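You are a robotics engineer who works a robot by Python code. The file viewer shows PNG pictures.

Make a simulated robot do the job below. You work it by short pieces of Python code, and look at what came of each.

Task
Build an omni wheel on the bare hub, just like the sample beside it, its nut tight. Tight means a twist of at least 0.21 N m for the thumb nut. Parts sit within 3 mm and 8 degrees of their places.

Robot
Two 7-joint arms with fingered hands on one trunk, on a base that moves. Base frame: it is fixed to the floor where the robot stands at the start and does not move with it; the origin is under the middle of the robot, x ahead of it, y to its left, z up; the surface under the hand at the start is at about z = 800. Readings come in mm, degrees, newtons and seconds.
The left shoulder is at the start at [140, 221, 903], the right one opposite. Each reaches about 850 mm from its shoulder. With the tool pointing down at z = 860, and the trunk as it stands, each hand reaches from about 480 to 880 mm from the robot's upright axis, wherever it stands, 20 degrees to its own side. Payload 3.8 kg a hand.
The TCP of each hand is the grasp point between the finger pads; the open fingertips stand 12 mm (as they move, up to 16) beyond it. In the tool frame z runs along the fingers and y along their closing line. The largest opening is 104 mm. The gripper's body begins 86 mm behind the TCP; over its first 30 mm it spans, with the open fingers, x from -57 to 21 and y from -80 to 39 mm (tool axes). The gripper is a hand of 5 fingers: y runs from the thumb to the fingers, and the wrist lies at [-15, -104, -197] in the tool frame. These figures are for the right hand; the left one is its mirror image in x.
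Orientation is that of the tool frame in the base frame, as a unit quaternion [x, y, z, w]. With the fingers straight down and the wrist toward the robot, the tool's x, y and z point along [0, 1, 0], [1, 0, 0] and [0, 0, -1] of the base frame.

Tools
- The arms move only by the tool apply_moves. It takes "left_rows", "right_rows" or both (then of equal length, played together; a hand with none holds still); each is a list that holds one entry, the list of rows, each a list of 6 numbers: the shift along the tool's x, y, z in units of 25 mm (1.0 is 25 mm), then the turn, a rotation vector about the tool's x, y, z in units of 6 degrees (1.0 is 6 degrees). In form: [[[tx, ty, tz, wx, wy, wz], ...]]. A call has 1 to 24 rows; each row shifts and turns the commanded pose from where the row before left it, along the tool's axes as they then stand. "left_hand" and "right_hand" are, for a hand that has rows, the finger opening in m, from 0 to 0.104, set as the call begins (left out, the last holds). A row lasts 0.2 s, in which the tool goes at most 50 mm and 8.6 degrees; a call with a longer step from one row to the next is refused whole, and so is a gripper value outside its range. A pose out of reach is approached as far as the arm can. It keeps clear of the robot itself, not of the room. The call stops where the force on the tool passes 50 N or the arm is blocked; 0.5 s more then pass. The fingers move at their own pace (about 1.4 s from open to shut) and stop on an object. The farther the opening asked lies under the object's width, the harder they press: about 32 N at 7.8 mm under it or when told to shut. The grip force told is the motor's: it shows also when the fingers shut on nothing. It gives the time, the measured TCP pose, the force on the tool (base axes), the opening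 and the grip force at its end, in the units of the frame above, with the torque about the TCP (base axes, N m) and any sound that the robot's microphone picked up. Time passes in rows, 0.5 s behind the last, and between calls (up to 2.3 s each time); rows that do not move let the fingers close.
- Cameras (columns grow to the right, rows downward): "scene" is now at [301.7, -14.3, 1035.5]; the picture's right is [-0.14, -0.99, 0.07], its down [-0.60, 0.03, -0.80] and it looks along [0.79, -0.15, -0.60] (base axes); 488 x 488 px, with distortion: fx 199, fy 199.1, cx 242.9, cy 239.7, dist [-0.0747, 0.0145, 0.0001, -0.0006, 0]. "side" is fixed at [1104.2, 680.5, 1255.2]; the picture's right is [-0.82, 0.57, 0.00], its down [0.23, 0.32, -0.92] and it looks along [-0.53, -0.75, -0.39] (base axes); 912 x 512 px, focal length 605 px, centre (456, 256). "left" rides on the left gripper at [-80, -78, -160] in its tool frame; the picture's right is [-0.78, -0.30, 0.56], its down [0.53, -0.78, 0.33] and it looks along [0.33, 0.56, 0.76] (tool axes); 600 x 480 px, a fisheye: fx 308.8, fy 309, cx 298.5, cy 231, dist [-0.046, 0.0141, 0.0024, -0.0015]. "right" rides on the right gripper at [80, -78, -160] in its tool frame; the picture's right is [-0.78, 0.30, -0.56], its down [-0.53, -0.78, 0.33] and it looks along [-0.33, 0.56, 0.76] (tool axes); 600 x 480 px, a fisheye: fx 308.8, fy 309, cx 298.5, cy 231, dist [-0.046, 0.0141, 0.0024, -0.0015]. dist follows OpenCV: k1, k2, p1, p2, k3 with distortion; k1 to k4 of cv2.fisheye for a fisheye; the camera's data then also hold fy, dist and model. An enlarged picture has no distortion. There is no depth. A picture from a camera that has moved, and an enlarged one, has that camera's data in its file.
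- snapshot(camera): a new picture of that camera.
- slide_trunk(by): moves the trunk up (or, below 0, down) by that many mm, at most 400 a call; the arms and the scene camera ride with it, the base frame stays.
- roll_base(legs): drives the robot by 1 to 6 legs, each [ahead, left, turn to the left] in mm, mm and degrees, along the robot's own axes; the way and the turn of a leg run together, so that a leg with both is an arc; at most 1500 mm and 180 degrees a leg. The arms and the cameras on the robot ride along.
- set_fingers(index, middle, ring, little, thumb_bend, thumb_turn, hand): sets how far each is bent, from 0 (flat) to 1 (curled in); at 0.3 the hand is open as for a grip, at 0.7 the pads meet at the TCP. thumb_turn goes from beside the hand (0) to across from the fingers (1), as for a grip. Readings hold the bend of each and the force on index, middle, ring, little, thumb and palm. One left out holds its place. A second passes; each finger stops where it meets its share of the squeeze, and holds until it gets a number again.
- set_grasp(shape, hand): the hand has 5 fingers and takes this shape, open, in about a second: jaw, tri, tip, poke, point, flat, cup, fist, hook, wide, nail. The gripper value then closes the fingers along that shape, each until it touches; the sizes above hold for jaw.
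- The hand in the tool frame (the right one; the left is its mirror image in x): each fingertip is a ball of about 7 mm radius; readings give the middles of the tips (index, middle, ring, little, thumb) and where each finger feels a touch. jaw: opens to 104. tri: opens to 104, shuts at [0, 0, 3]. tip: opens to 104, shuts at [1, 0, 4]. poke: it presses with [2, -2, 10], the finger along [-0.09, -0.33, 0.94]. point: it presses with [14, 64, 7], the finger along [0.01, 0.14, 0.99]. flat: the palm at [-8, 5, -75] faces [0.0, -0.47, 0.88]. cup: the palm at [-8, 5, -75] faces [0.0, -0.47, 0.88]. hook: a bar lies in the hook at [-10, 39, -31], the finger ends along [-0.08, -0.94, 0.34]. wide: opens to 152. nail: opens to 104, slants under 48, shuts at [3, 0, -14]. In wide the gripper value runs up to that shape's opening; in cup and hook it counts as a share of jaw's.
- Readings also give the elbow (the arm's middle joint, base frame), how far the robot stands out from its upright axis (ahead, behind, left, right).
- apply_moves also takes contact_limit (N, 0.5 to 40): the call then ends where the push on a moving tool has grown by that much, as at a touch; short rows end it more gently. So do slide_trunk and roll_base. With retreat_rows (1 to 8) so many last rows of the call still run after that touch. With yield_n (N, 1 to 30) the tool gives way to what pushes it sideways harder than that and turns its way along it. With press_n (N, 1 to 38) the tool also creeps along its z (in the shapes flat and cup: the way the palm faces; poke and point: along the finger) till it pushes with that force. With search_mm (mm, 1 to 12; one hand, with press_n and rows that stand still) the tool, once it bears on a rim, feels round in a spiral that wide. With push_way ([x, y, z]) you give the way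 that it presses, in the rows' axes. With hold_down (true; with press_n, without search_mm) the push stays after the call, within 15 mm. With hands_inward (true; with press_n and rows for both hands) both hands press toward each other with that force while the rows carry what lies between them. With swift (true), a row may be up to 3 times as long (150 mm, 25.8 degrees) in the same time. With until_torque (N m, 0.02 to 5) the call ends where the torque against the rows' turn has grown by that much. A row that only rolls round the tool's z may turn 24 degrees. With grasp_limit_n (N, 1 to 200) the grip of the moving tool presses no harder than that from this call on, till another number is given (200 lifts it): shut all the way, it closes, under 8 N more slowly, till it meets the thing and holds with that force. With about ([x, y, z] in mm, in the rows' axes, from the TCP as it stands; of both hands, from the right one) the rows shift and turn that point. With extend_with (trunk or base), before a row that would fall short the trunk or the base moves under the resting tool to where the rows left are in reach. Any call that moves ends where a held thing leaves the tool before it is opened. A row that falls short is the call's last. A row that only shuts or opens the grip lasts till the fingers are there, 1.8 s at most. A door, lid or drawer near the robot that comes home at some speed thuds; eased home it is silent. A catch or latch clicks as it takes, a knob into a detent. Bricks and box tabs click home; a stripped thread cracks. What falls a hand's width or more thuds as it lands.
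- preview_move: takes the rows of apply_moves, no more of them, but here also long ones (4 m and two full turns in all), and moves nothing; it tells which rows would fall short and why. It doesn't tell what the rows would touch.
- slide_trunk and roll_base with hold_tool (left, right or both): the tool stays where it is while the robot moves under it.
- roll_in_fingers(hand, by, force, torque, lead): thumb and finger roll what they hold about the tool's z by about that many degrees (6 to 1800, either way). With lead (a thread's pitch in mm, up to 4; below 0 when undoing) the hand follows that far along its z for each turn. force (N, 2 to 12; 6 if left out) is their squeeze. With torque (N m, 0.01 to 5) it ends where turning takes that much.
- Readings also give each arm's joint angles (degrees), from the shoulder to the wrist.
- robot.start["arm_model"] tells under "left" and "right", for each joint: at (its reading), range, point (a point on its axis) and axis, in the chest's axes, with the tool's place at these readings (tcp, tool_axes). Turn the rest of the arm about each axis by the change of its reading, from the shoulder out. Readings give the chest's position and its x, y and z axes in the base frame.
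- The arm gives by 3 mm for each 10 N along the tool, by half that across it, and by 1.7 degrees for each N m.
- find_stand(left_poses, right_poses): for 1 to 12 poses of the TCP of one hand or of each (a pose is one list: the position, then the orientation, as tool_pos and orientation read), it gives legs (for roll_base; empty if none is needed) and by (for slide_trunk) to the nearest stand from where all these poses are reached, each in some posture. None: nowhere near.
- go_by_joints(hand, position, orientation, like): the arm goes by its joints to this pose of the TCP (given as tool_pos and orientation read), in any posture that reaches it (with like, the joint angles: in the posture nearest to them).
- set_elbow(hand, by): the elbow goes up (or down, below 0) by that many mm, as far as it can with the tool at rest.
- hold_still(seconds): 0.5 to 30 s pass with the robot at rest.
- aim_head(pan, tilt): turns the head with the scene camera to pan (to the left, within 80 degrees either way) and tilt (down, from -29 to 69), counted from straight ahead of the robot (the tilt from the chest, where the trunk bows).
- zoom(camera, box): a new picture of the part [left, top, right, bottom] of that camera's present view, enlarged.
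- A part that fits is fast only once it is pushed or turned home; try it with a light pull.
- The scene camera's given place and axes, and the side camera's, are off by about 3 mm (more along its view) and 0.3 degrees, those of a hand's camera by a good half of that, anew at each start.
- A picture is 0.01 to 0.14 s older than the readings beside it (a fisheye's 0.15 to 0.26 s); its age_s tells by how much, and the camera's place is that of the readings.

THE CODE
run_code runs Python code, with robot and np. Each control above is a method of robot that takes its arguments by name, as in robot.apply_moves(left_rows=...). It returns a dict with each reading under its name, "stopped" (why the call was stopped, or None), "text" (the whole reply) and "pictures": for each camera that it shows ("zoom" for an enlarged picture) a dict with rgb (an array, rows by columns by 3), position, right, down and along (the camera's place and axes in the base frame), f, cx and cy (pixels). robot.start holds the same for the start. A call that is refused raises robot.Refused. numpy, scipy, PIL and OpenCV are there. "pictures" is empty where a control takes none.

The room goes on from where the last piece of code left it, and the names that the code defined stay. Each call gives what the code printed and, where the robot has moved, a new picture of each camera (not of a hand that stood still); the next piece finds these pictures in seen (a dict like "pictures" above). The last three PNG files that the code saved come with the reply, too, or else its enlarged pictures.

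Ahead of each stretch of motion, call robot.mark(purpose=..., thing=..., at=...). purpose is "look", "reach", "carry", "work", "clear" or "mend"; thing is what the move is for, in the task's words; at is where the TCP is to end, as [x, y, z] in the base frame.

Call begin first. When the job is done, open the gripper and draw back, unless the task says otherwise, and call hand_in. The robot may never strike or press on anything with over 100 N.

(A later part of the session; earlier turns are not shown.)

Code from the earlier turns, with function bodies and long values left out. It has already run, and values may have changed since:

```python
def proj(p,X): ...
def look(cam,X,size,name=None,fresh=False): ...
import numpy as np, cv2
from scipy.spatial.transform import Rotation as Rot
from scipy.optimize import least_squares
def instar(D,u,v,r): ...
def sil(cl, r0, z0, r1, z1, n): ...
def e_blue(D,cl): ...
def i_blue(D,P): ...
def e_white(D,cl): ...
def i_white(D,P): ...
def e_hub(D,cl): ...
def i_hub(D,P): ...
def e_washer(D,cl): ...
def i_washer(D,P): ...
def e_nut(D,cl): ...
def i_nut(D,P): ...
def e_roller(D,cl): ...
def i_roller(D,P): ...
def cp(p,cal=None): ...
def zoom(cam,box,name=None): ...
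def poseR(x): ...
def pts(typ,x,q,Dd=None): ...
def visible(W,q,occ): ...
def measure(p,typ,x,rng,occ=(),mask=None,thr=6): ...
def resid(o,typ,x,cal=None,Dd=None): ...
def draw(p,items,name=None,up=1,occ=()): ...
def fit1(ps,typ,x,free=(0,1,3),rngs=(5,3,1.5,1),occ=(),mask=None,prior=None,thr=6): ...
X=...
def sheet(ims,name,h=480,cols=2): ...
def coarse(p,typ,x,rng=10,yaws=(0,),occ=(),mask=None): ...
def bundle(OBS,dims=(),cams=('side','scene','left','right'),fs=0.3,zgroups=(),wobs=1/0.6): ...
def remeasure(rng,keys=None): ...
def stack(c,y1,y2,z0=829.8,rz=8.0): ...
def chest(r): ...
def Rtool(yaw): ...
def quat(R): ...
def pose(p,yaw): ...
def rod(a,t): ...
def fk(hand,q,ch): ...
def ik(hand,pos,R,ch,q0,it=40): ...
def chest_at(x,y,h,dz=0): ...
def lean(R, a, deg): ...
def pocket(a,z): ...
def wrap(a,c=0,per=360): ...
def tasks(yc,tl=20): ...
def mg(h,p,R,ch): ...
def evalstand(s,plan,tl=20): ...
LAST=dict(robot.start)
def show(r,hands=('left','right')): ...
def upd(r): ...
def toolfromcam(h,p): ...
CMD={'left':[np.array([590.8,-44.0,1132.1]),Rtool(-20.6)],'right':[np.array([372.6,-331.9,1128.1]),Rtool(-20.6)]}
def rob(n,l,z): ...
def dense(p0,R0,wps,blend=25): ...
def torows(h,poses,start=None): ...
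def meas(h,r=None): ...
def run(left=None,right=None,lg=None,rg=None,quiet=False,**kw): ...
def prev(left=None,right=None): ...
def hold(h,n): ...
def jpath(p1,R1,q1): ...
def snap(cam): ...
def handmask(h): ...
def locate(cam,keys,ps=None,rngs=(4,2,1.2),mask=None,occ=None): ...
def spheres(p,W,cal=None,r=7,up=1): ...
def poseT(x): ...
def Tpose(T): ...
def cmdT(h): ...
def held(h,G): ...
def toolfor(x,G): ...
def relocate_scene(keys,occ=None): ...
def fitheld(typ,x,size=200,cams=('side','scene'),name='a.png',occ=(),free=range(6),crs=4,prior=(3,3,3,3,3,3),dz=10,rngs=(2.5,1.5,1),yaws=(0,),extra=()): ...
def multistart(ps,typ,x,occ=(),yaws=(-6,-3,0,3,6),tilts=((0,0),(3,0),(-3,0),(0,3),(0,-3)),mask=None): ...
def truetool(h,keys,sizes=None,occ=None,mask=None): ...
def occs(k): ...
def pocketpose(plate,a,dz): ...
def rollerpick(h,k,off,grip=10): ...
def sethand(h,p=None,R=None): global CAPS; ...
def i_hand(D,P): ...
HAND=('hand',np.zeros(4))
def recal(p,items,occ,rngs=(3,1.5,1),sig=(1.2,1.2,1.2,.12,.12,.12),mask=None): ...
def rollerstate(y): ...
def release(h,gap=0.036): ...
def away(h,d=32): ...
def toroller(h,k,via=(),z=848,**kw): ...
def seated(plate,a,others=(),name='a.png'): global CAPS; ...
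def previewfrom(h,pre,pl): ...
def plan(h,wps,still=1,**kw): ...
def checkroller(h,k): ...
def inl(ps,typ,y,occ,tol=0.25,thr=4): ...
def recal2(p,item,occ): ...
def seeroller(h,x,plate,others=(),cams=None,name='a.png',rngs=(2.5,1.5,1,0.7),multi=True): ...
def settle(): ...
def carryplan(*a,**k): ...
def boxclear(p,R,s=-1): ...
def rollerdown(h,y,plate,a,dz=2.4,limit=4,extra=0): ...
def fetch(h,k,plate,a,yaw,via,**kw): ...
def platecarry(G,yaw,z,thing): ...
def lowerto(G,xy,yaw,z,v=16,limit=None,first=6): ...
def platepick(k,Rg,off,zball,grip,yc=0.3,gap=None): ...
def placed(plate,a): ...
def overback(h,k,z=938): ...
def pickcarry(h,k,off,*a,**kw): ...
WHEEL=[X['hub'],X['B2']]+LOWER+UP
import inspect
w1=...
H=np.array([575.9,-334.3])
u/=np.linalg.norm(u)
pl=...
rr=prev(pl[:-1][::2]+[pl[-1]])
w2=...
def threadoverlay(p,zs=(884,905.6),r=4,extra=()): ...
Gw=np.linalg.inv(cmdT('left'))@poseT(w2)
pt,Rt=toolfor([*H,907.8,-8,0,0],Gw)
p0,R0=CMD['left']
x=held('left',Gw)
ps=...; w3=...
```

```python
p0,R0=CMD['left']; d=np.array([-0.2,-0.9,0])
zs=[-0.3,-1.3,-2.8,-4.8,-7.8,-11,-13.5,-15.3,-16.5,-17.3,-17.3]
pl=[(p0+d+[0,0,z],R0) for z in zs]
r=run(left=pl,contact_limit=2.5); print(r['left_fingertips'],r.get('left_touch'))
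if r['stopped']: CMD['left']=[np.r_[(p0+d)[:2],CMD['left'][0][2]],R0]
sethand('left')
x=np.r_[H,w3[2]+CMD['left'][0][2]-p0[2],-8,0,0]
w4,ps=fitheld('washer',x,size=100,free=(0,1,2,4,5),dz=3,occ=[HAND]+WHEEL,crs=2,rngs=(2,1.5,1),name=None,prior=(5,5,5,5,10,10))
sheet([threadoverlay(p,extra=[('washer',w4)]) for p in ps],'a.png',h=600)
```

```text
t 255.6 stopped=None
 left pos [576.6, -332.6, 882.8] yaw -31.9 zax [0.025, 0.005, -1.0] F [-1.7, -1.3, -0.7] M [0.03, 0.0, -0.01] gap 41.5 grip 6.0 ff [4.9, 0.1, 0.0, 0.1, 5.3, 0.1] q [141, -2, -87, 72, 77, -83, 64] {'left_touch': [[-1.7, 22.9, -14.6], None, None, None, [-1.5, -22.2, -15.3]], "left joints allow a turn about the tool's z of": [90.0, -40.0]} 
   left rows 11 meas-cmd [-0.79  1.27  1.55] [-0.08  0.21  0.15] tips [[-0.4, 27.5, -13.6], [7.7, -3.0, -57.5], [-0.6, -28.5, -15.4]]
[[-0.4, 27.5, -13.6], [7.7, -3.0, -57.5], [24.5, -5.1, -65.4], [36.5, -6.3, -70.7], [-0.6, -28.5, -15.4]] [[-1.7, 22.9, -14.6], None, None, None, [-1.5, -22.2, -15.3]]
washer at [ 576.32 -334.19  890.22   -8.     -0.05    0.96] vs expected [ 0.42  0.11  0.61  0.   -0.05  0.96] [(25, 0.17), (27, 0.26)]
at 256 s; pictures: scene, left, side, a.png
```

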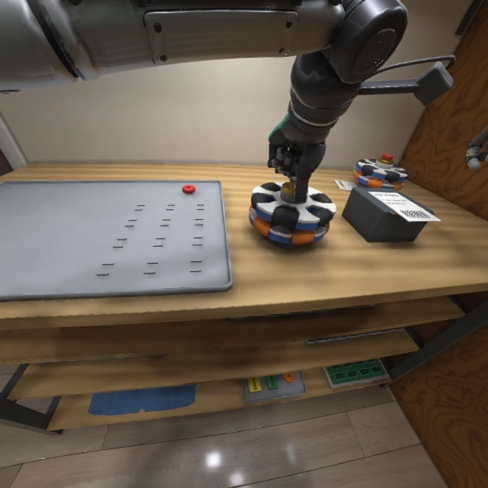

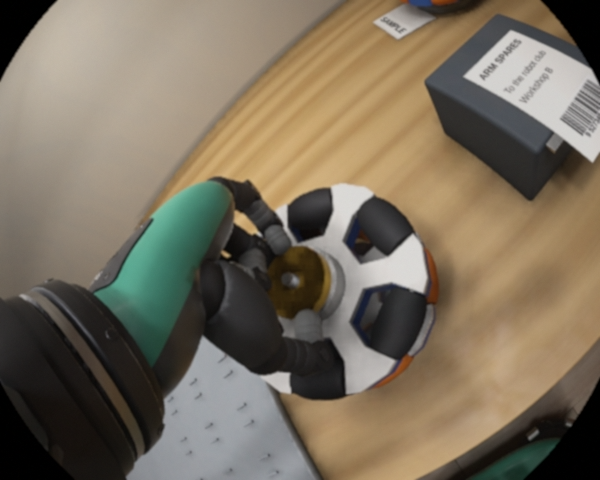

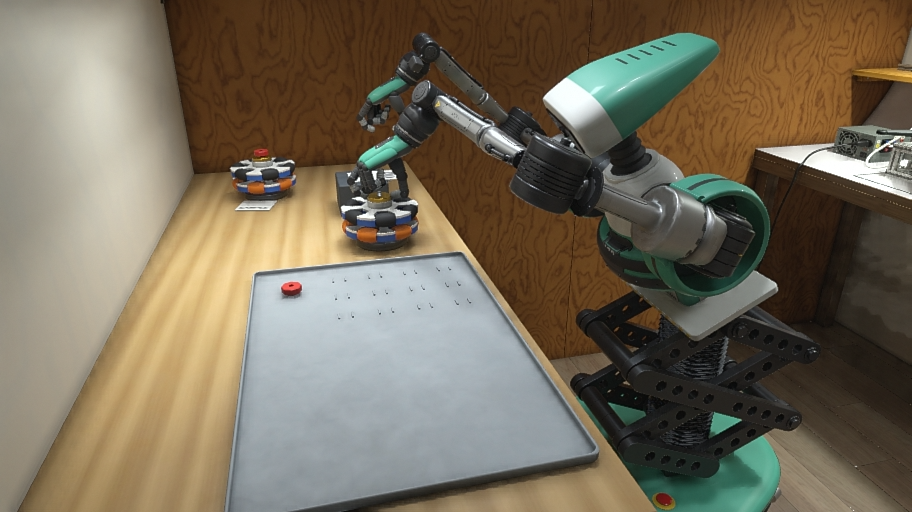

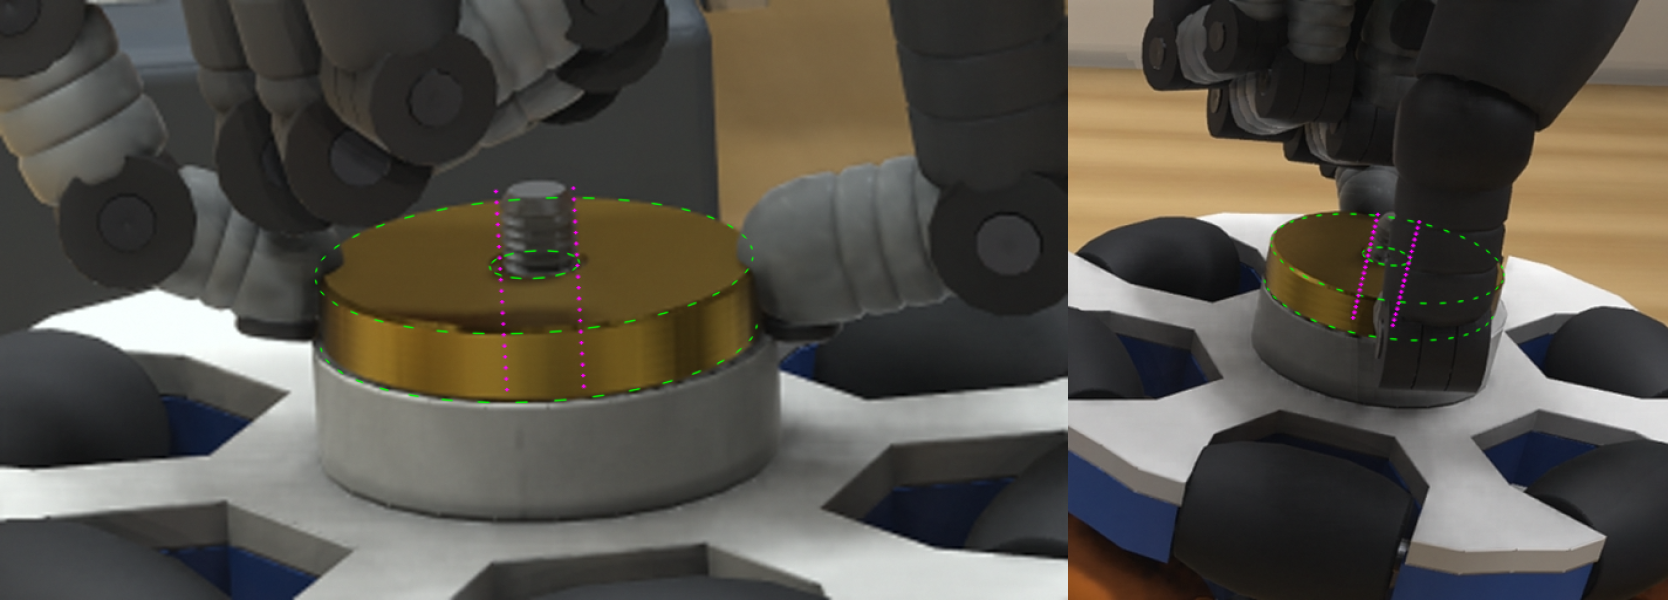

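```python
print(X['nut'])
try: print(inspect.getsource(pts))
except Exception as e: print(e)
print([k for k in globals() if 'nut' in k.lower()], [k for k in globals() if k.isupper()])
nu=X['nut'][1]
a=look('side',nu[:3]+[0,0,7],70); b=look('scene',nu[:3]+[0,0,7],90); c=look('side',np.r_[H,902],50)
sheet([draw(a,[('nut',nu)]),draw(b,[('nut',nu)]),c['rgb']],'a.png',h=512)
```

```text
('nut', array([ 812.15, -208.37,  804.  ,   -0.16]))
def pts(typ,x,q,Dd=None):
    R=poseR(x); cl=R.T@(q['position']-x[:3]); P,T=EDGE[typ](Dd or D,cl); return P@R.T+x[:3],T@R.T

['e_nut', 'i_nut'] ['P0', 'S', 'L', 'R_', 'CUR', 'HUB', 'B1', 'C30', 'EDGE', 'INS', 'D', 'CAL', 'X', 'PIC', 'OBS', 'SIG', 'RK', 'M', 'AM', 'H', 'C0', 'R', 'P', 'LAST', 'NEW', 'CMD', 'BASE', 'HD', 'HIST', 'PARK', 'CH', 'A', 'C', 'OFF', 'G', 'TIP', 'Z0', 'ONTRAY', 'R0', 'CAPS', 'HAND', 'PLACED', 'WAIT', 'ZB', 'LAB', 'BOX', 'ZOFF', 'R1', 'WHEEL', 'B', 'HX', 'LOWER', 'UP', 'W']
at 256 s; pictures: a.png
```

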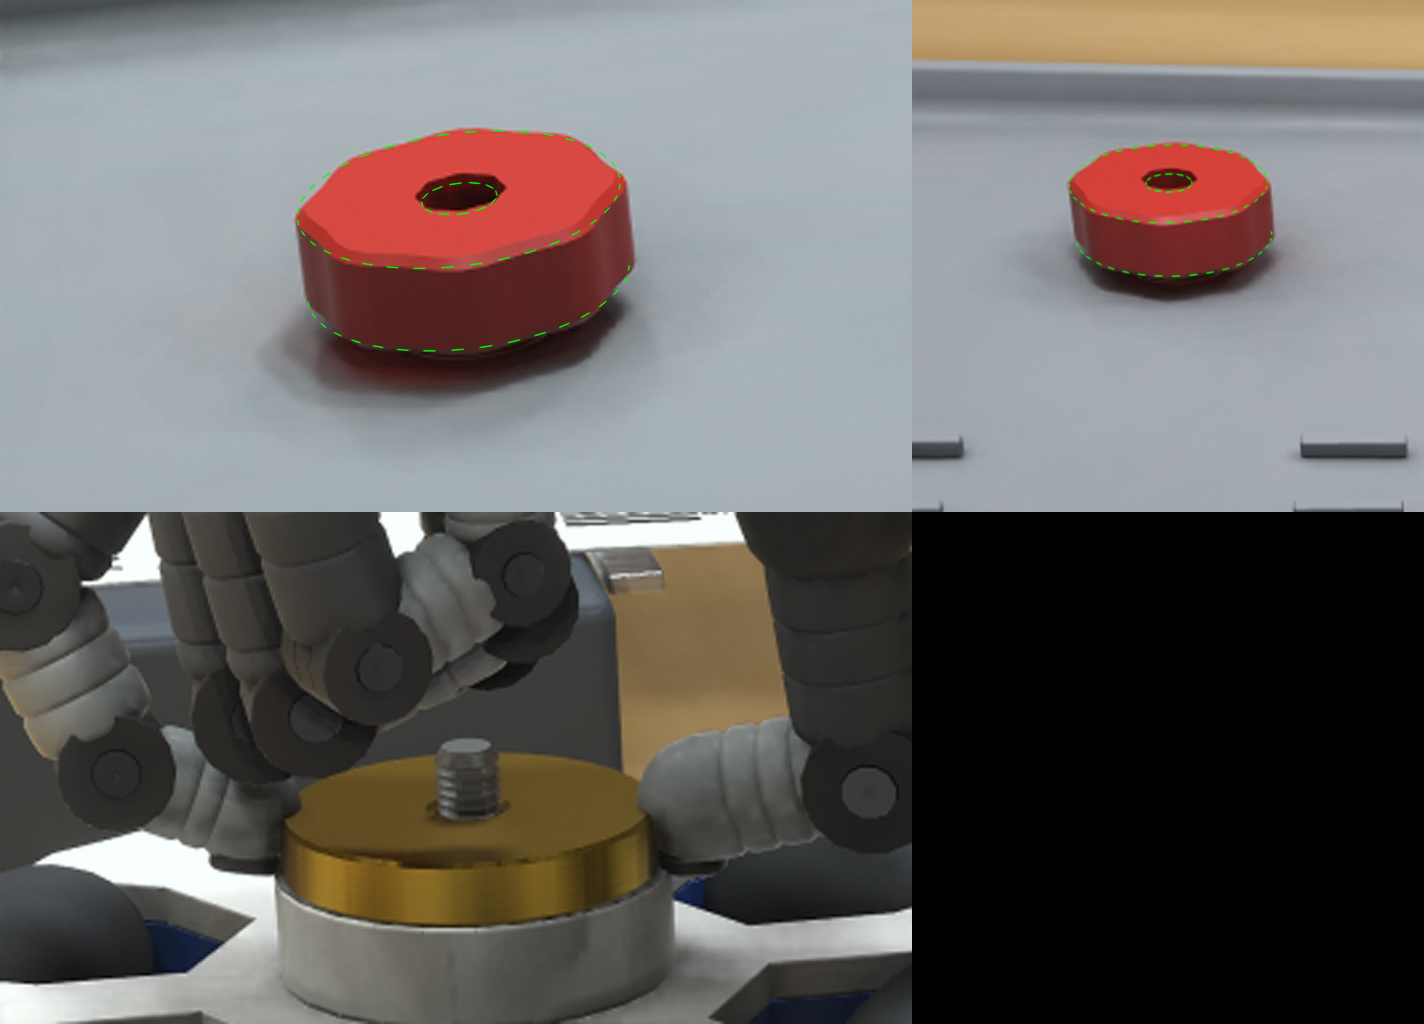

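```python
def redrad(p,c,z):
    q=cp(p); th=np.radians(np.arange(0,360,2)); rr=np.arange(10,20,.1); out=[]
    im=p['rgb'].astype(np.float32)
    for t in th:
        P=np.c_[c[0]+rr*np.cos(t),c[1]+rr*np.sin(t),np.full(len(rr),z)]; uv=proj(q,P).astype(np.float32)
        v=cv2.remap(im,uv[:,0][None],uv[:,1][None],cv2.INTER_LINEAR)[0]
        s=v[:,0]-v[:,1]; k=np.argmin(np.convolve(np.diff(s),np.ones(3),'same')); out.append(rr[k])
    return th,np.array(out)
for p in (a,b):
    th,rr=redrad(p,nu,817.9); A_=np.c_[np.ones_like(th),np.cos(th),np.sin(th),np.cos(2*th),np.sin(2*th),np.cos(8*th),np.sin(8*th)]
    s=least_squares(lambda v:A_@v-rr,np.r_[16,np.zeros(6)],loss='cauchy',f_scale=.3).x
    print(s, 'lobe at',np.degrees(np.arctan2(s[6],s[5]))/8,'amp',np.hypot(s[5],s[6]))
# top view
q=cp(a); g=np.arange(-22,22,.1); XX,YY=np.meshgrid(g,-g); P=np.c_[nu[0]+XX.ravel(),nu[1]+YY.ravel(),np.full(XX.size,818.)]
ims=[]
for p in (a,b):
    uv=proj(cp(p),P).astype(np.float32); ims.append(cv2.remap(p['rgb'],uv[:,0].reshape(XX.shape),uv[:,1].reshape(XX.shape),cv2.INTER_CUBIC))
sheet(ims,'a.png',h=440)
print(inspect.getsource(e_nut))
```

```text
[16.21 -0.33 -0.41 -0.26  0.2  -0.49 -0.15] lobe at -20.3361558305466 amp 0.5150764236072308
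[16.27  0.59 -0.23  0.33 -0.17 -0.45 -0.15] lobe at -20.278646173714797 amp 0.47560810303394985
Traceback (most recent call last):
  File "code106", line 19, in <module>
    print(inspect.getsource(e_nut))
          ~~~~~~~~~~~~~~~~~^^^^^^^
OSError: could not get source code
at 256 s; pictures: a.png
```

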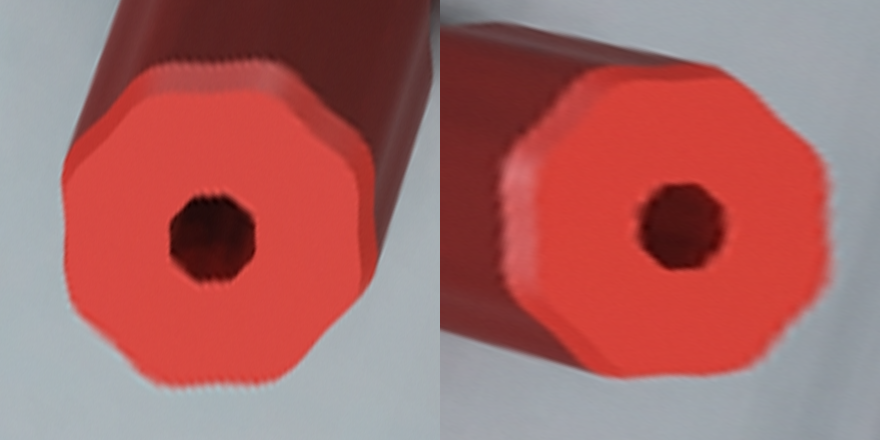

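```python
print([ (j['range']) for j in robot.start['arm_model']['left']['joints']] if 'joints' in robot.start['arm_model']['left'] else robot.start['arm_model']['left'])
p0,R0=CMD['left']
for yaw in (2,-43):
    pt=np.r_[nu[:2],822]; Rt=Rtool(yaw); u=pt-p0; u[2]=0; u/=np.linalg.norm(u)
    pl=[(p0+[0,0,32],R0),(p0+u*130+[0,0,35],Rtool((yaw-32)/2)),(pt+[0,0,20],Rt),(pt-[0,0,22],Rt),(pt+[0,0,30],Rt),(np.r_[H,915],Rt),(np.r_[H,900],Rt)]
    prev(pl)
```

```text
(hand, pos, R, ch, q0, it=40)
{'at': [158.7, 29.28, -67.04, 78.01, 88.33, -115.17, 49.1], 'range': [[-66.0, 170.0], [-23.0, 147.0], [-147.0, 147.0], [2.0, 144.0], [-164.0, 164.0], [-115.0, 115.0], [-172.0, 172.0]], 'point': [[39.6, 152.1, 0.1], [39.6, 221.1, 0.1], [67.3, 264.0, 71.3], [126.1, 340.2, 254.1], [122.8, 287.5, 349.5], [93.9, 135.0, 509.6], [143.6, 135.0, 486.0]], 'axis': [[0.0, -1.0, 0.0], [-0.9318, 0.0, 0.3629], [-0.3165, -0.4891, -0.8128], [0.9272, -0.3403, -0.1564], [0.1299, 0.6839, -0.7179], [-0.324, -0.655, -0.6826], [-0.9034, 0.0, 0.4289]], 'slides': [False, False, False, False, False, False, False], 'tcp': [277.8, 120.0, 383.2], 'tool_axes': [[-0.0002, 1.0, -0.0002], [0.8862, 0.0002, 0.4634], [0.4634, -0.0001, -0.8862]]}
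7 every row is in reach
left fingertips at the last pose, as now bent (base frame): [[602.0, -334.0, 916.0], [571.0, -326.0, 960.0], [569.0, -309.0, 967.0], [567.0, -297.0, 973.0], [547.0, -336.0, 916.0]]
7 every row is in reach
left fingertips at the last pose, as now bent (base frame): [[594.0, -353.0, 915.0], [578.0, -326.0, 960.0], [588.0, -312.0, 967.0], [596.0, -303.0, 973.0], [554.0, -316.0, 917.0]]
at 256 s; pictures: scene, side
```

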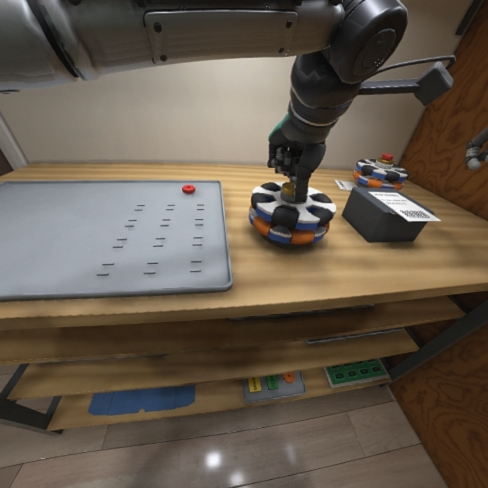

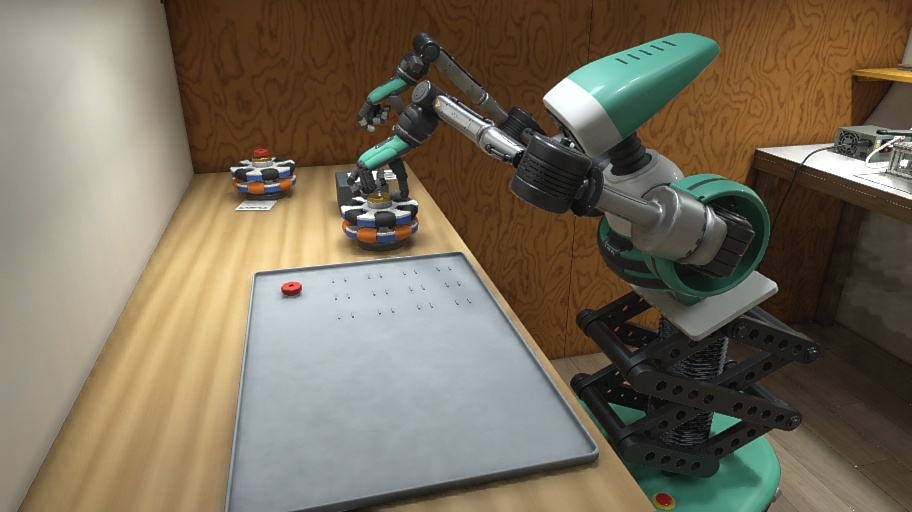

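```python
X['washer']=('washer',np.r_[H,890.2,0]); 
p0,R0=CMD['left']; Rn=Rtool(-43); tipmid=np.array([-0.6,-0.5,0])
pt=np.r_[nu[:2],819]-Rn@tipmid+[0.5,-0.6,0]; u=pt-p0; u[2]=0; u/=np.linalg.norm(u)
robot.mark(purpose='clear',thing='brass washer',at=(p0+[0,0,30]).round().tolist())
r=run(left=[(p0,R0),(p0,R0),(p0+[0,0,4],R0),(p0+[0,0,14],R0),(p0+[0,0,28],R0)],lg=0.0495)
if not r['stopped'] and r['left_grasp_force']<1:
    robot.mark(purpose='reach',thing='thumb nut',at=[812,-208,800])
    p1=CMD['left'][0]
    pl=plan('left',[(p0+u*25+[0,0,36],R0,15),(p0+u*140+[0,0,25],Rtool(-38),50),(pt+[0,0,22]-u*6,Rn,18),(pt,Rn)],v=40,v0=14,v1=6,still=2)
    r=run(left=pl,lg=0.042); sethand('left')
    pT,RT,_,ps=truetool('left',['nut'],occ=[])
    t=np.array(LAST['left_fingertips'])[[0,4]]; W=[RT@x+pT for x in t]; print('tips',W,'mid-nut',np.mean(W,0)-nu[:3])
    for c in ('side','scene'): snap(c)
    a=look('left',nu[:3]+[0,0,12],110); b=look('side',nu[:3]+[0,0,16],120); c=look('scene',nu[:3]+[0,0,16],150); d=look('side',np.r_[H,895],90)
    sheet([spheres(a,[CMD['left'][1]@x+CMD['left'][0] for x in t]),spheres(b,W),spheres(c,W),draw(d,[X['washer']])],'a.png',h=512)
```

```text
t 257.9 stopped=None
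 left pos [575.8, -334.1, 911.0] yaw -31.9 zax [0.027, 0.006, -1.0] F [0.2, -0.1, -0.1] M [0.0, 0.01, 0.01] gap 49.8 grip 0.1 ff [0.0, 0.0, 0.0, 0.0, 0.0, 0.1] q [143, -3, -85, 68, 78, -85, 61] {"left joints allow a turn about the tool's z of": [90.0, -30.0]} 
   left rows 5 meas-cmd [-1.59 -0.23  1.75] [-0.02  0.11  0.15] tips [[-1.2, 31.1, -13.0], [7.9, -3.5, -46.6], [-0.9, -32.5, -14.0]]
t 260.3 stopped=None
 left pos [812.1, -207.4, 820.5] yaw -43.1 zax [-0.004, 0.005, -1.0] F [-0.4, 0.5, 0.6] M [0.01, 0.0, -0.01] gap 42.3 grip 0.1 ff [0.0, 0.0, 0.0, 0.0, 0.1, 0.0] q [126, 14, -82, 50, 81, -67, 14] {'left_mean force': [0.2, 0.22, -0.09], 'right_mean force': [0.53, -0.42, -0.28], "left joints allow a turn about the tool's z of": [30.0, -60.0]} 
   left rows 12 meas-cmd [-1.32  1.47  1.5 ] [ 0.27  0.24 -0.12] tips [[-0.5, 27.8, -14.1], [8.6, -3.5, -48.1], [-1.1, -28.9, -14.4]]
left true-cmd [0.73 2.31 1.95] [ 0.3   0.12 -0.15] fit 53 0.21
tips [array([ 834.12, -226.01,  834.91]), array([ 792.35, -187.67,  835.5 ])] mid-nut [ 1.09  1.53 31.2 ]
at 260 s; pictures: scene, left, side, a.png
```

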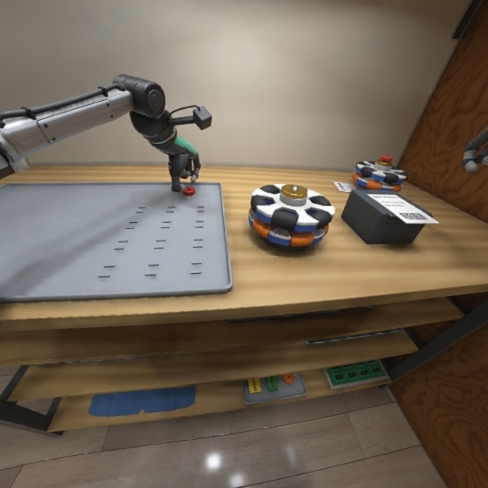

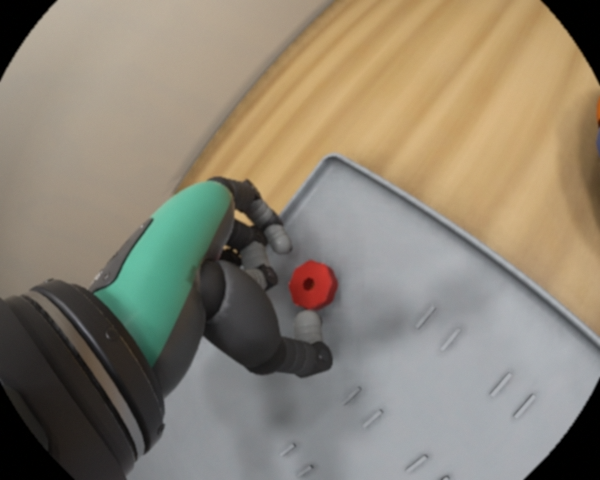

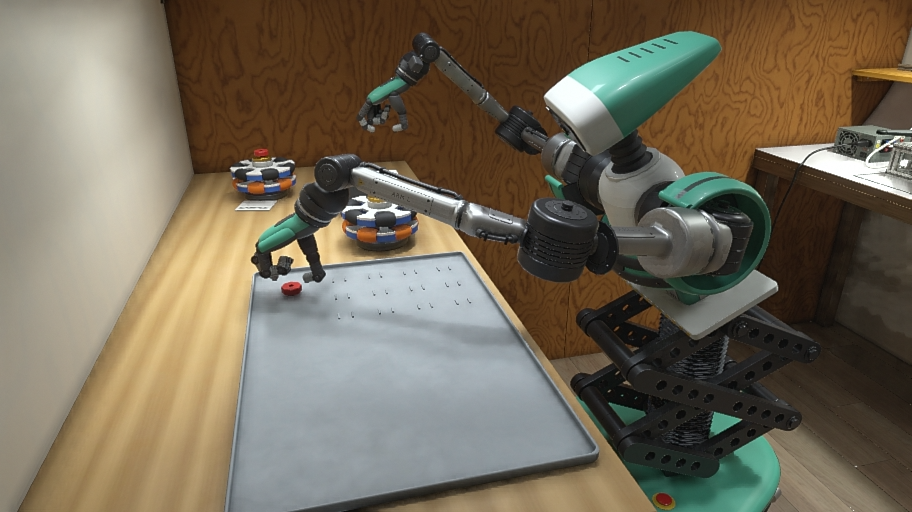

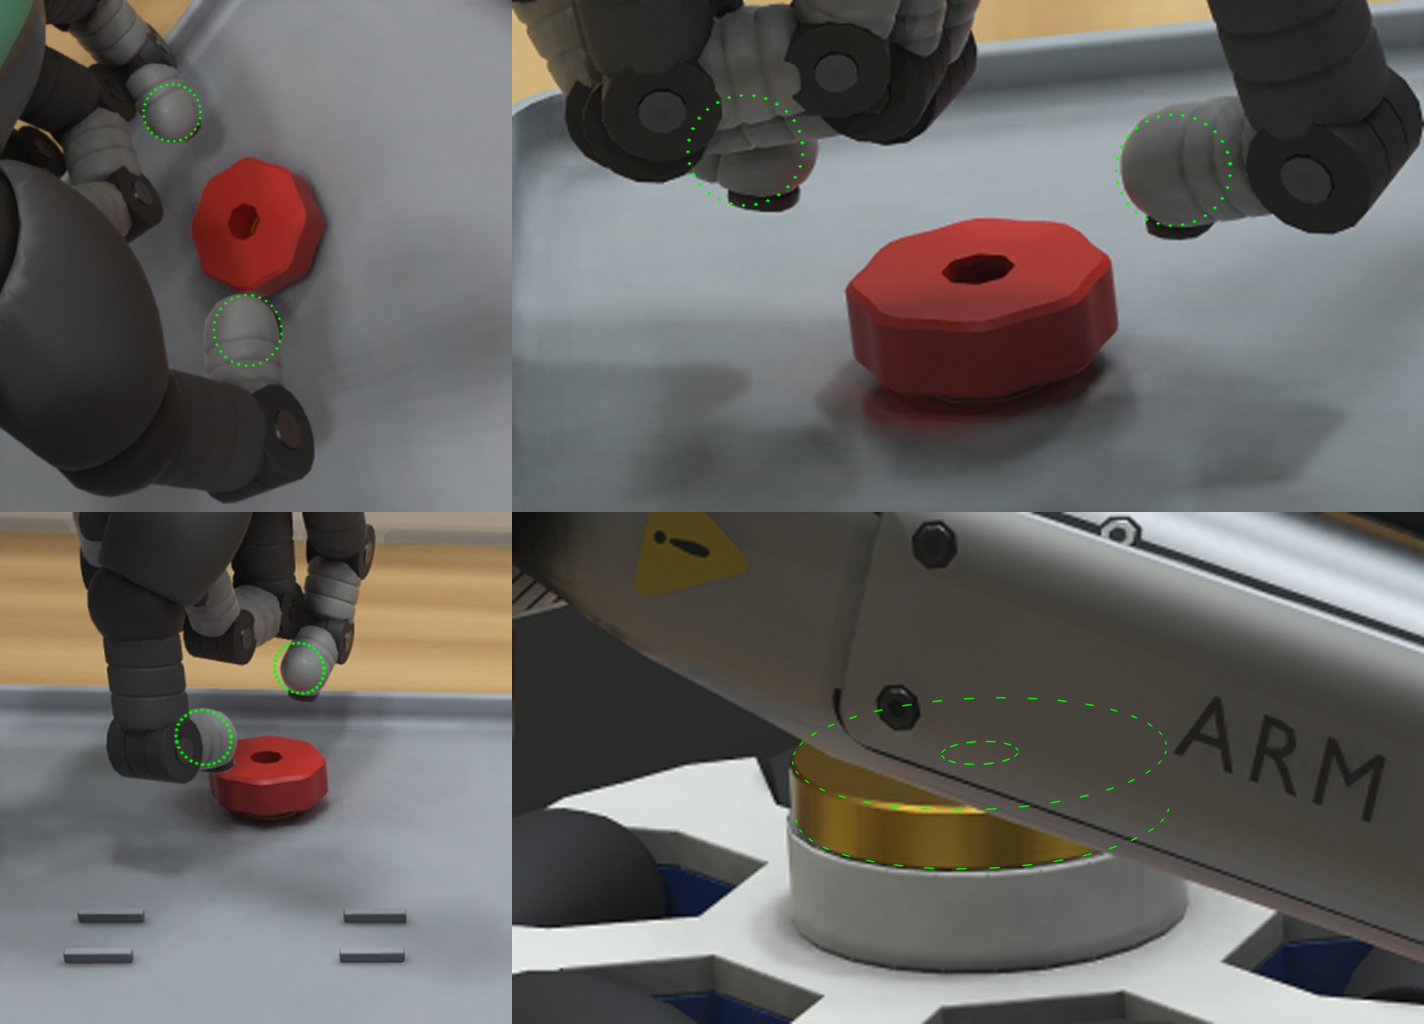

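```python
p0,R0=CMD['left']; d=np.array([0.2,-0.7,0])
pl=[(p0+d+[0,0,z],R0) for z in (-3,-8,-13,-17,-19.3,-20.2,-20.2)]
r=run(left=pl,contact_limit=3)
if not r['stopped']:
    t=np.array(LAST['left_fingertips'])[[0,4]]
    for c in ('side','scene','left'): snap(c)
    a=look('left',nu[:3]+[0,0,12],100); b=look('side',nu[:3]+[0,0,10],100); c=look('scene',nu[:3]+[0,0,12],120)
    W=[CMD['left'][1]@x+CMD['left'][0]+[-0.7,1.5,1.5] for x in t]
    sheet([spheres(a,[CMD['left'][1]@x+CMD['left'][0] for x in t]),spheres(b,W),spheres(c,W)],'a.png',h=512); print(W)
```

```text
t 261.9 stopped=None
 left pos [813.7, -207.9, 800.7] yaw -43.1 zax [-0.003, 0.003, -1.0] F [-1.3, 0.6, -0.1] M [0.01, -0.01, -0.01] gap 42.3 grip 0.0 ff [0.1, 0.0, 0.0, 0.0, 0.0, 0.0] q [125, 15, -85, 51, 82, -64, 16] {"left joints allow a turn about the tool's z of": [30.0, -60.0]} 
   left rows 7 meas-cmd [0.08 1.67 1.9 ] [ 0.16  0.2  -0.12] tips [[-0.5, 27.8, -14.1], [8.6, -3.5, -48.1], [-1.1, -28.9, -14.4]]
[array([ 832.91, -227.39,  814.4 ]), array([ 791.03, -189.16,  814.7 ])]
at 262 s; pictures: scene, left, side, a.png
```

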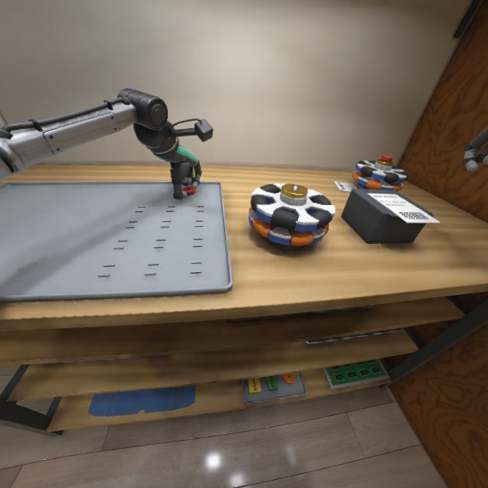

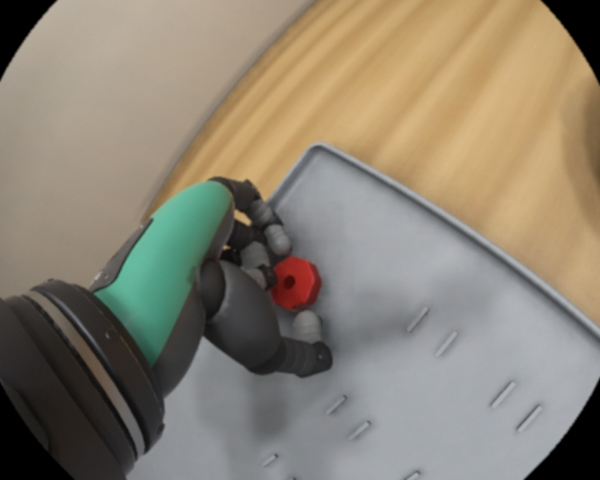

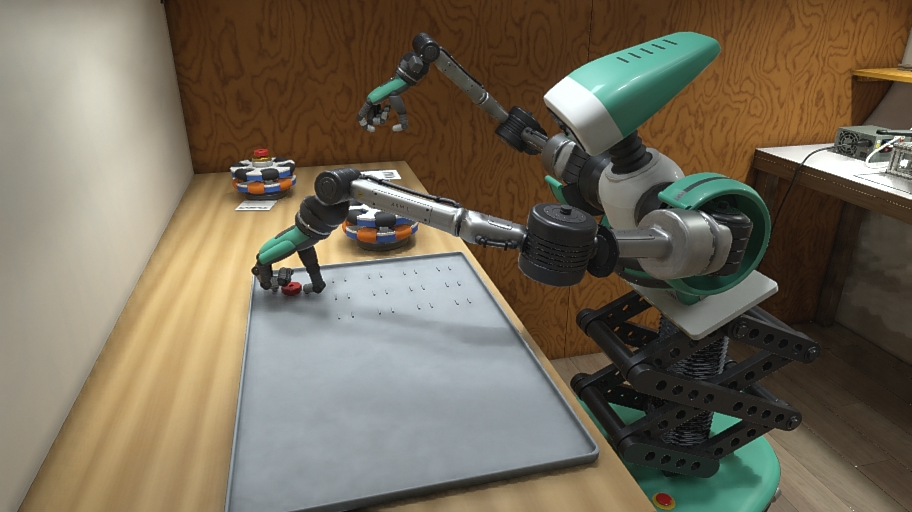

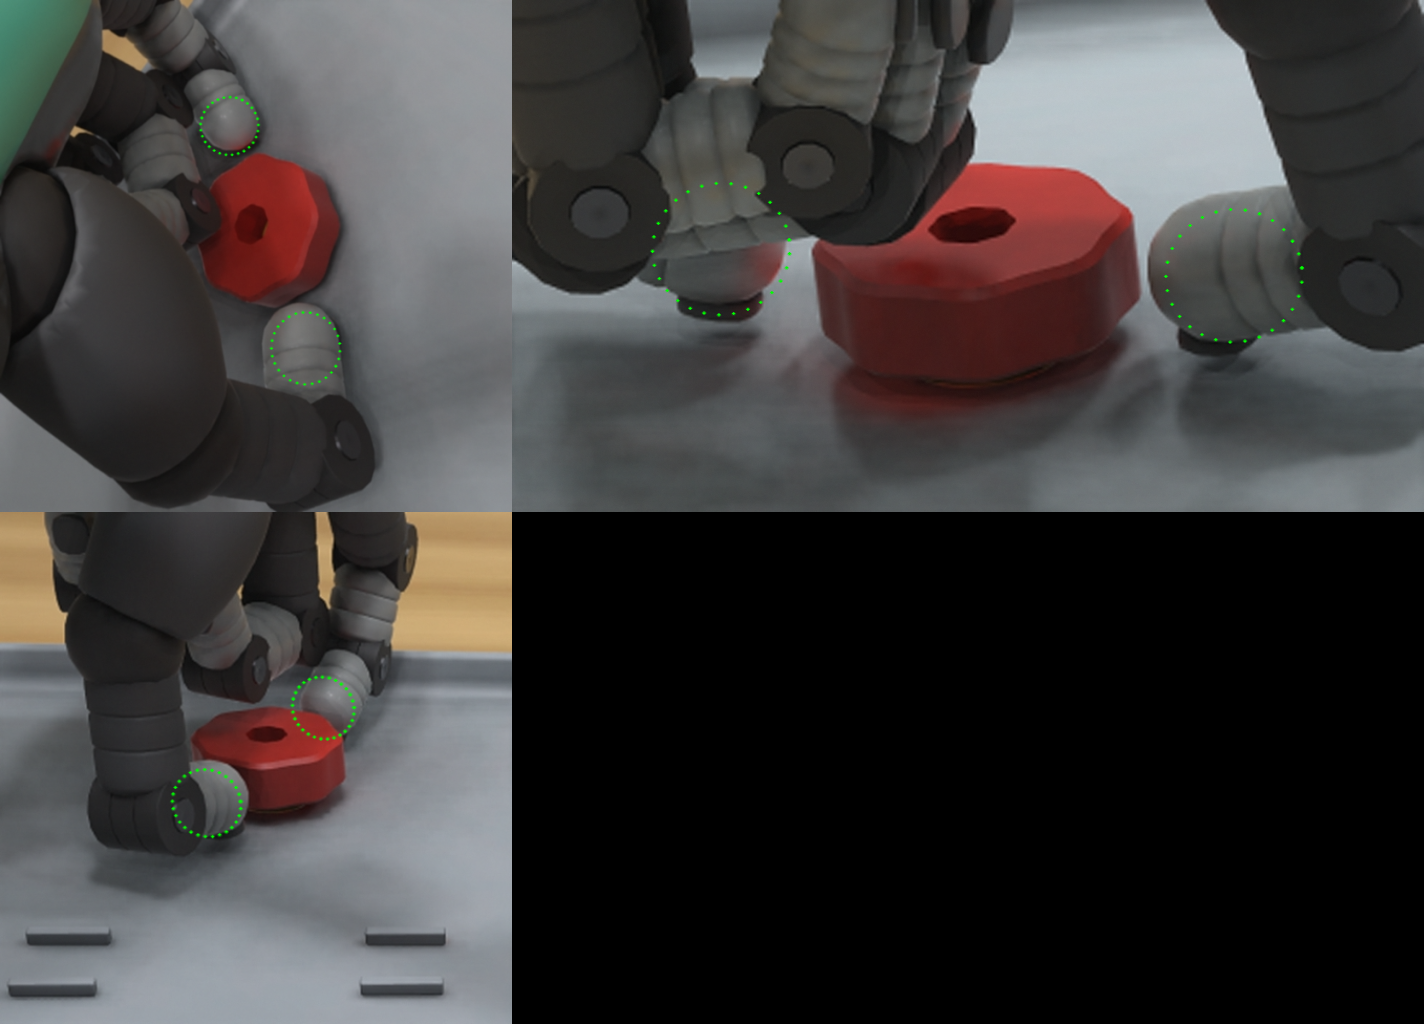

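```python
p0,R0=CMD['left']; p1=p0+[-0.3,0.2,-0.7]
r=run(left=[(p1,R0)]*4,lg=0.0,grasp_limit_n=7); print(r.get('left_touch'))
if not r['stopped'] and 25<r['left_finger_gap']<35:
    robot.mark(purpose='carry',thing='thumb nut',at=[576,-334,900])
    r=run(left=[(p1+[0,0,d],R0) for d in (4,12,20,20)]); print(r.get('left_touch')); sethand('left')
    n1,ps=fitheld('nut',np.r_[nu[:2],824,0,0,0],size=90,free=(0,1,2,4,5),dz=8,occ=[HAND],crs=3,rngs=(2.5,1.5,1),name=None,prior=(5,5,5,5,6,6))
    a=look('left',n1[:3]+[0,0,8],90,fresh=True)
    sheet([draw(p,[('nut',n1)]) for p in ps+[a]],'a.png',h=512)
```

```text
t 263.9 stopped=None
 left pos [812.4, -208.5, 800.0] yaw -43.1 zax [-0.003, 0.003, -1.0] F [-0.2, 0.4, 0.1] M [0.0, 0.0, 0.0] gap 23.4 grip 7.0 ff [7.9, 0.1, 0.1, 0.0, 7.8, 0.0] q [125, 15, -85, 51, 82, -64, 16] {'left_mean force': [-0.06, 0.25, 0.02], 'left_touch': [[-2.2, 13.5, -13.2], None, None, None, [-1.9, -15.4, -14.6]], 'right_mean force': [-0.12, 0.04, 0.23], "left joints allow a turn about the tool's z of": [30.0, -60.0]} 
   left rows 4 meas-cmd [-0.92  0.87  1.9 ] [ 0.16  0.2  -0.12] tips [[-2.9, 18.7, -12.1], [8.1, -4.4, -56.2], [-2.1, -21.5, -14.8]]
[[-2.2, 13.5, -13.2], None, None, None, [-1.9, -15.4, -14.6]]
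at 264 s; pictures: scene, left, side
```

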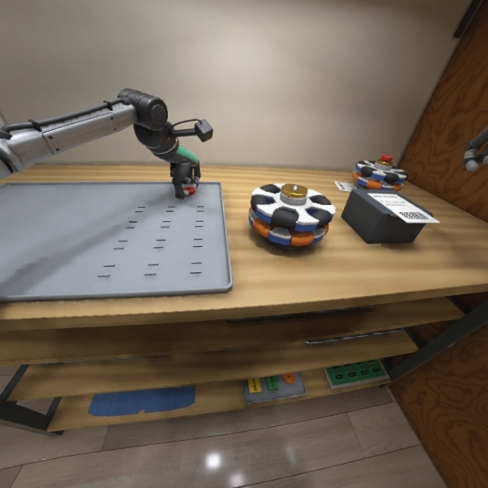

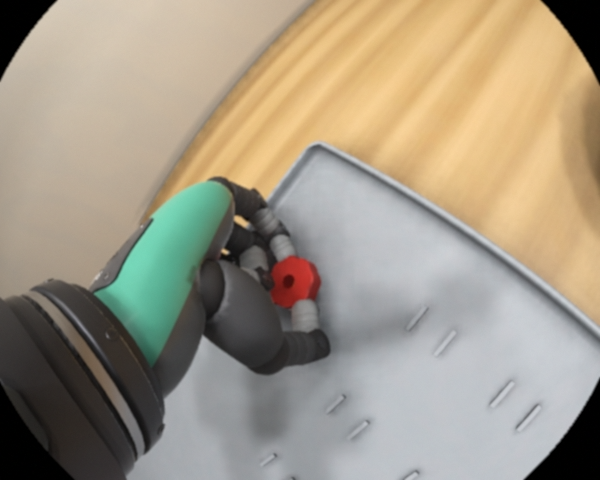

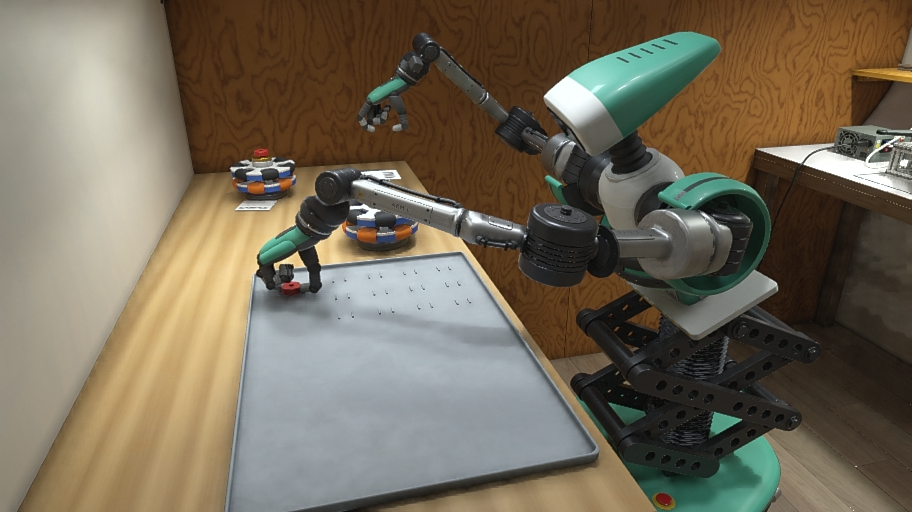

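```python
sethand('left')
n1,ps=fitheld('nut',np.r_[nu[:2],804,0,0,0],size=80,free=(0,1,2,4,5),dz=8,occ=[HAND],crs=2,rngs=(2.5,1.5,1),name=None,prior=(5,5,5,5,6,6))
a=look('left',n1[:3]+[0,0,8],90,fresh=True)
sheet([draw(p,[('nut',n1)]) for p in ps+[a]],'a.png',h=512)
print(CMD['left'][1].T@(n1[:3]-CMD['left'][0]))
```

```text
nut at [ 812.32 -208.52  803.99    0.     -0.13   -0.3 ] vs expected [ 0.17 -0.16 -0.01  0.   -0.13 -0.3 ] [(15, 0.16), (30, 0.23)]
[-0.07 -1.31 -5.89]
at 264 s; pictures: a.png
```

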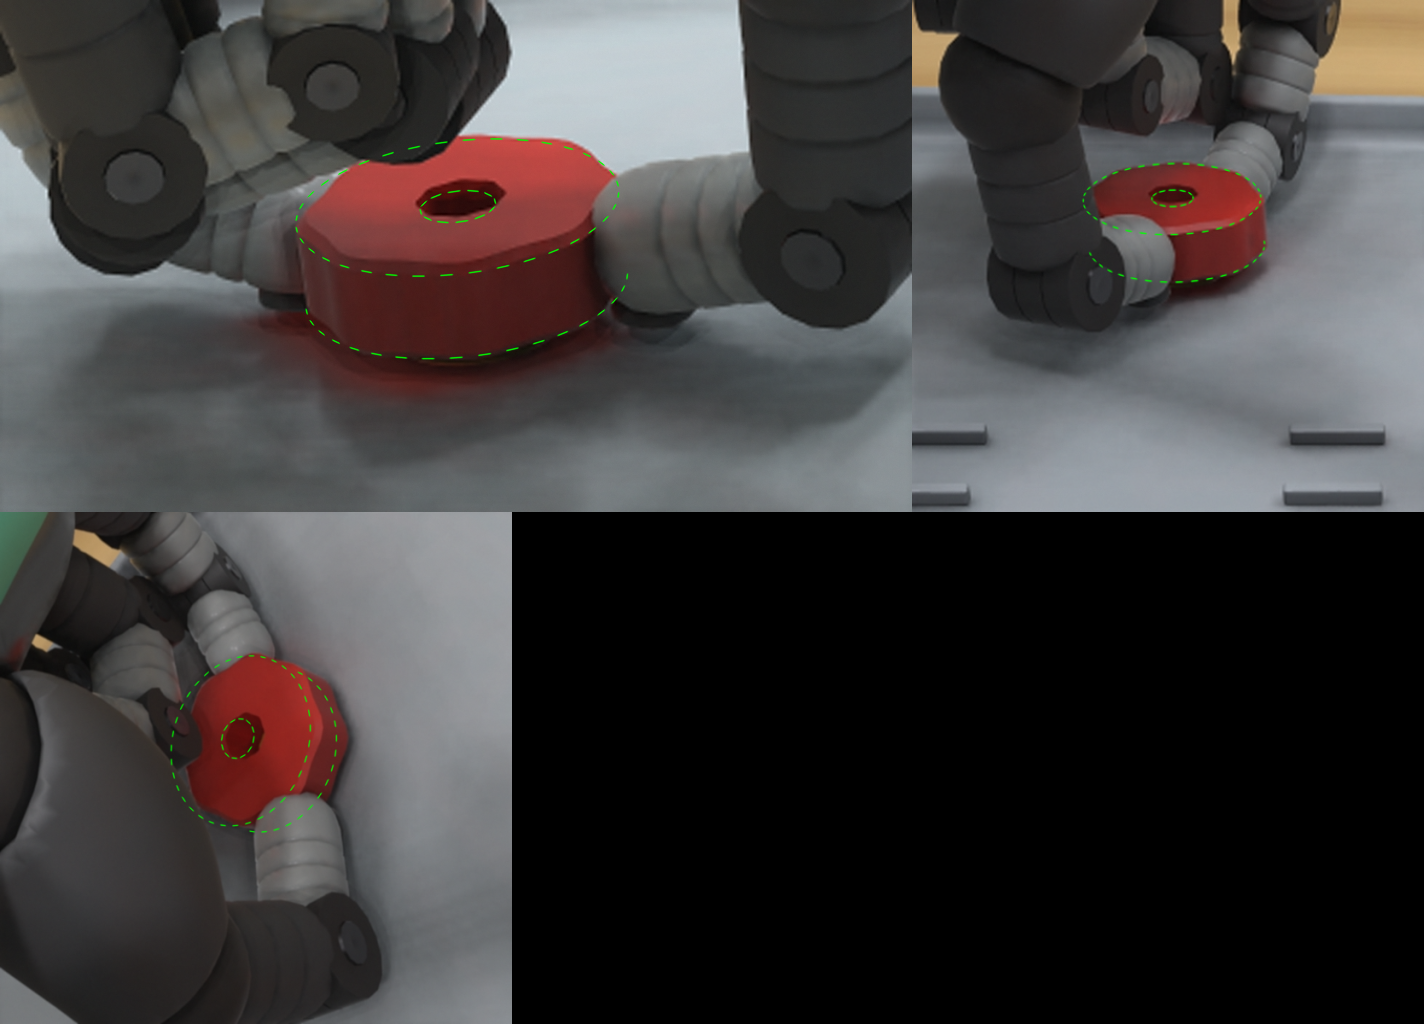

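```python
Gn=np.linalg.inv(cmdT('left'))@poseT(n1)
pt,Rt=toolfor([*H,911.5,33,0,0],Gn); p0,R0=CMD['left']; u=(pt-p0); u[2]=0; u/=np.linalg.norm(u)
print(pt,np.degrees(np.arctan2(Rt[1,1],Rt[0,1])))
Rm=Rot.from_rotvec([0,0,np.radians(8)]).as_matrix()@R0
pl=plan('left',[(p0+[0,0,24],R0,10),(p0+u*45+[0,0,85],Rm,35),(pt-u*130+[0,0,12],Rt,40),(pt-u*22+[0,0,11],Rt,14),(pt,Rt)],v=34,v0=6,v1=5,still=3)
test=pl[:-1][::2]+[pl[-1]]+[(pt-[0,0,8],Rtool(y)) for y in (-30,-50,-70,-90,-110,-125)]
rr=prev(test)
rr=prev(pl[:-1][::2]+[pl[-1]])
if 'every row' in rr['text']:
    robot.mark(purpose='carry',thing='thumb nut',at=[576,-334,900])
    r=run(left=pl); sethand('left'); print(r.get('left_touch'))
    x=held('left',Gn); WH2=WHEEL+[('washer',np.r_[H,890.2,0])]
    n2,ps=fitheld('nut',x,size=80,free=(0,1,2,4,5),dz=2,occ=[HAND],crs=3,rngs=(2.5,1.5,1),name=None,prior=(5,5,5,5,6,6))
    a=look('left',n2[:3]+[0,0,8],90,fresh=True)
    sheet([threadoverlay(p,zs=(898,905.6),extra=[('nut',n2)]) for p in ps+[a]],'a.png',h=512)
```

```text
[ 577.17 -334.47  905.6 ] -10.000277540793265
15 every row is in reach
left fingertips at the last pose, as now bent (base frame): [[564.0, -349.0, 912.0], [586.0, -336.0, 955.0], [600.0, -342.0, 962.0], [610.0, -349.0, 967.0], [587.0, -316.0, 914.0]]
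9 every row is in reach
left fingertips at the last pose, as now bent (base frame): [[595.0, -339.0, 920.0], [574.0, -325.0, 963.0], [574.0, -309.0, 970.0], [576.0, -297.0, 975.0], [555.0, -332.0, 922.0]]
t 267.2 stopped=None
 left pos [575.4, -333.4, 907.3] yaw -10.1 zax [-0.005, 0.006, -1.0] F [0.1, 0.0, -0.5] M [0.0, 0.02, -0.04] gap 23.4 grip 6.6 ff [8.0, 0.0, 0.0, 0.1, 7.9, 0.0] q [144, -11, -87, 59, 77, -95, 78] {'left_mean force': [-0.02, -0.48, 0.07], 'left_touch': [[-1.8, 14.5, -12.8], None, None, None, [-1.3, -14.8, -15.4]], 'right_mean force': [-0.37, -0.22, -0.02], "left joints allow a turn about the tool's z of": [110.0, -10.0]} 
   left rows 16 meas-cmd [-1.77  1.07  1.7 ] [ 0.4  -0.03 -0.07] tips [[-2.9, 18.7, -12.1], [8.8, -2.0, -57.4], [-2.1, -21.5, -14.8]]
[[-1.8, 14.5, -12.8], None, None, None, [-1.3, -14.8, -15.4]]
nut at [ 576.69 -334.3   911.19   33.     -1.48    0.33] vs expected [ 0.79  0.   -0.31  0.   -1.48  0.33] [(13, 0.14), (24, 0.2)]
at 267 s; pictures: scene, left, side, a.png
```

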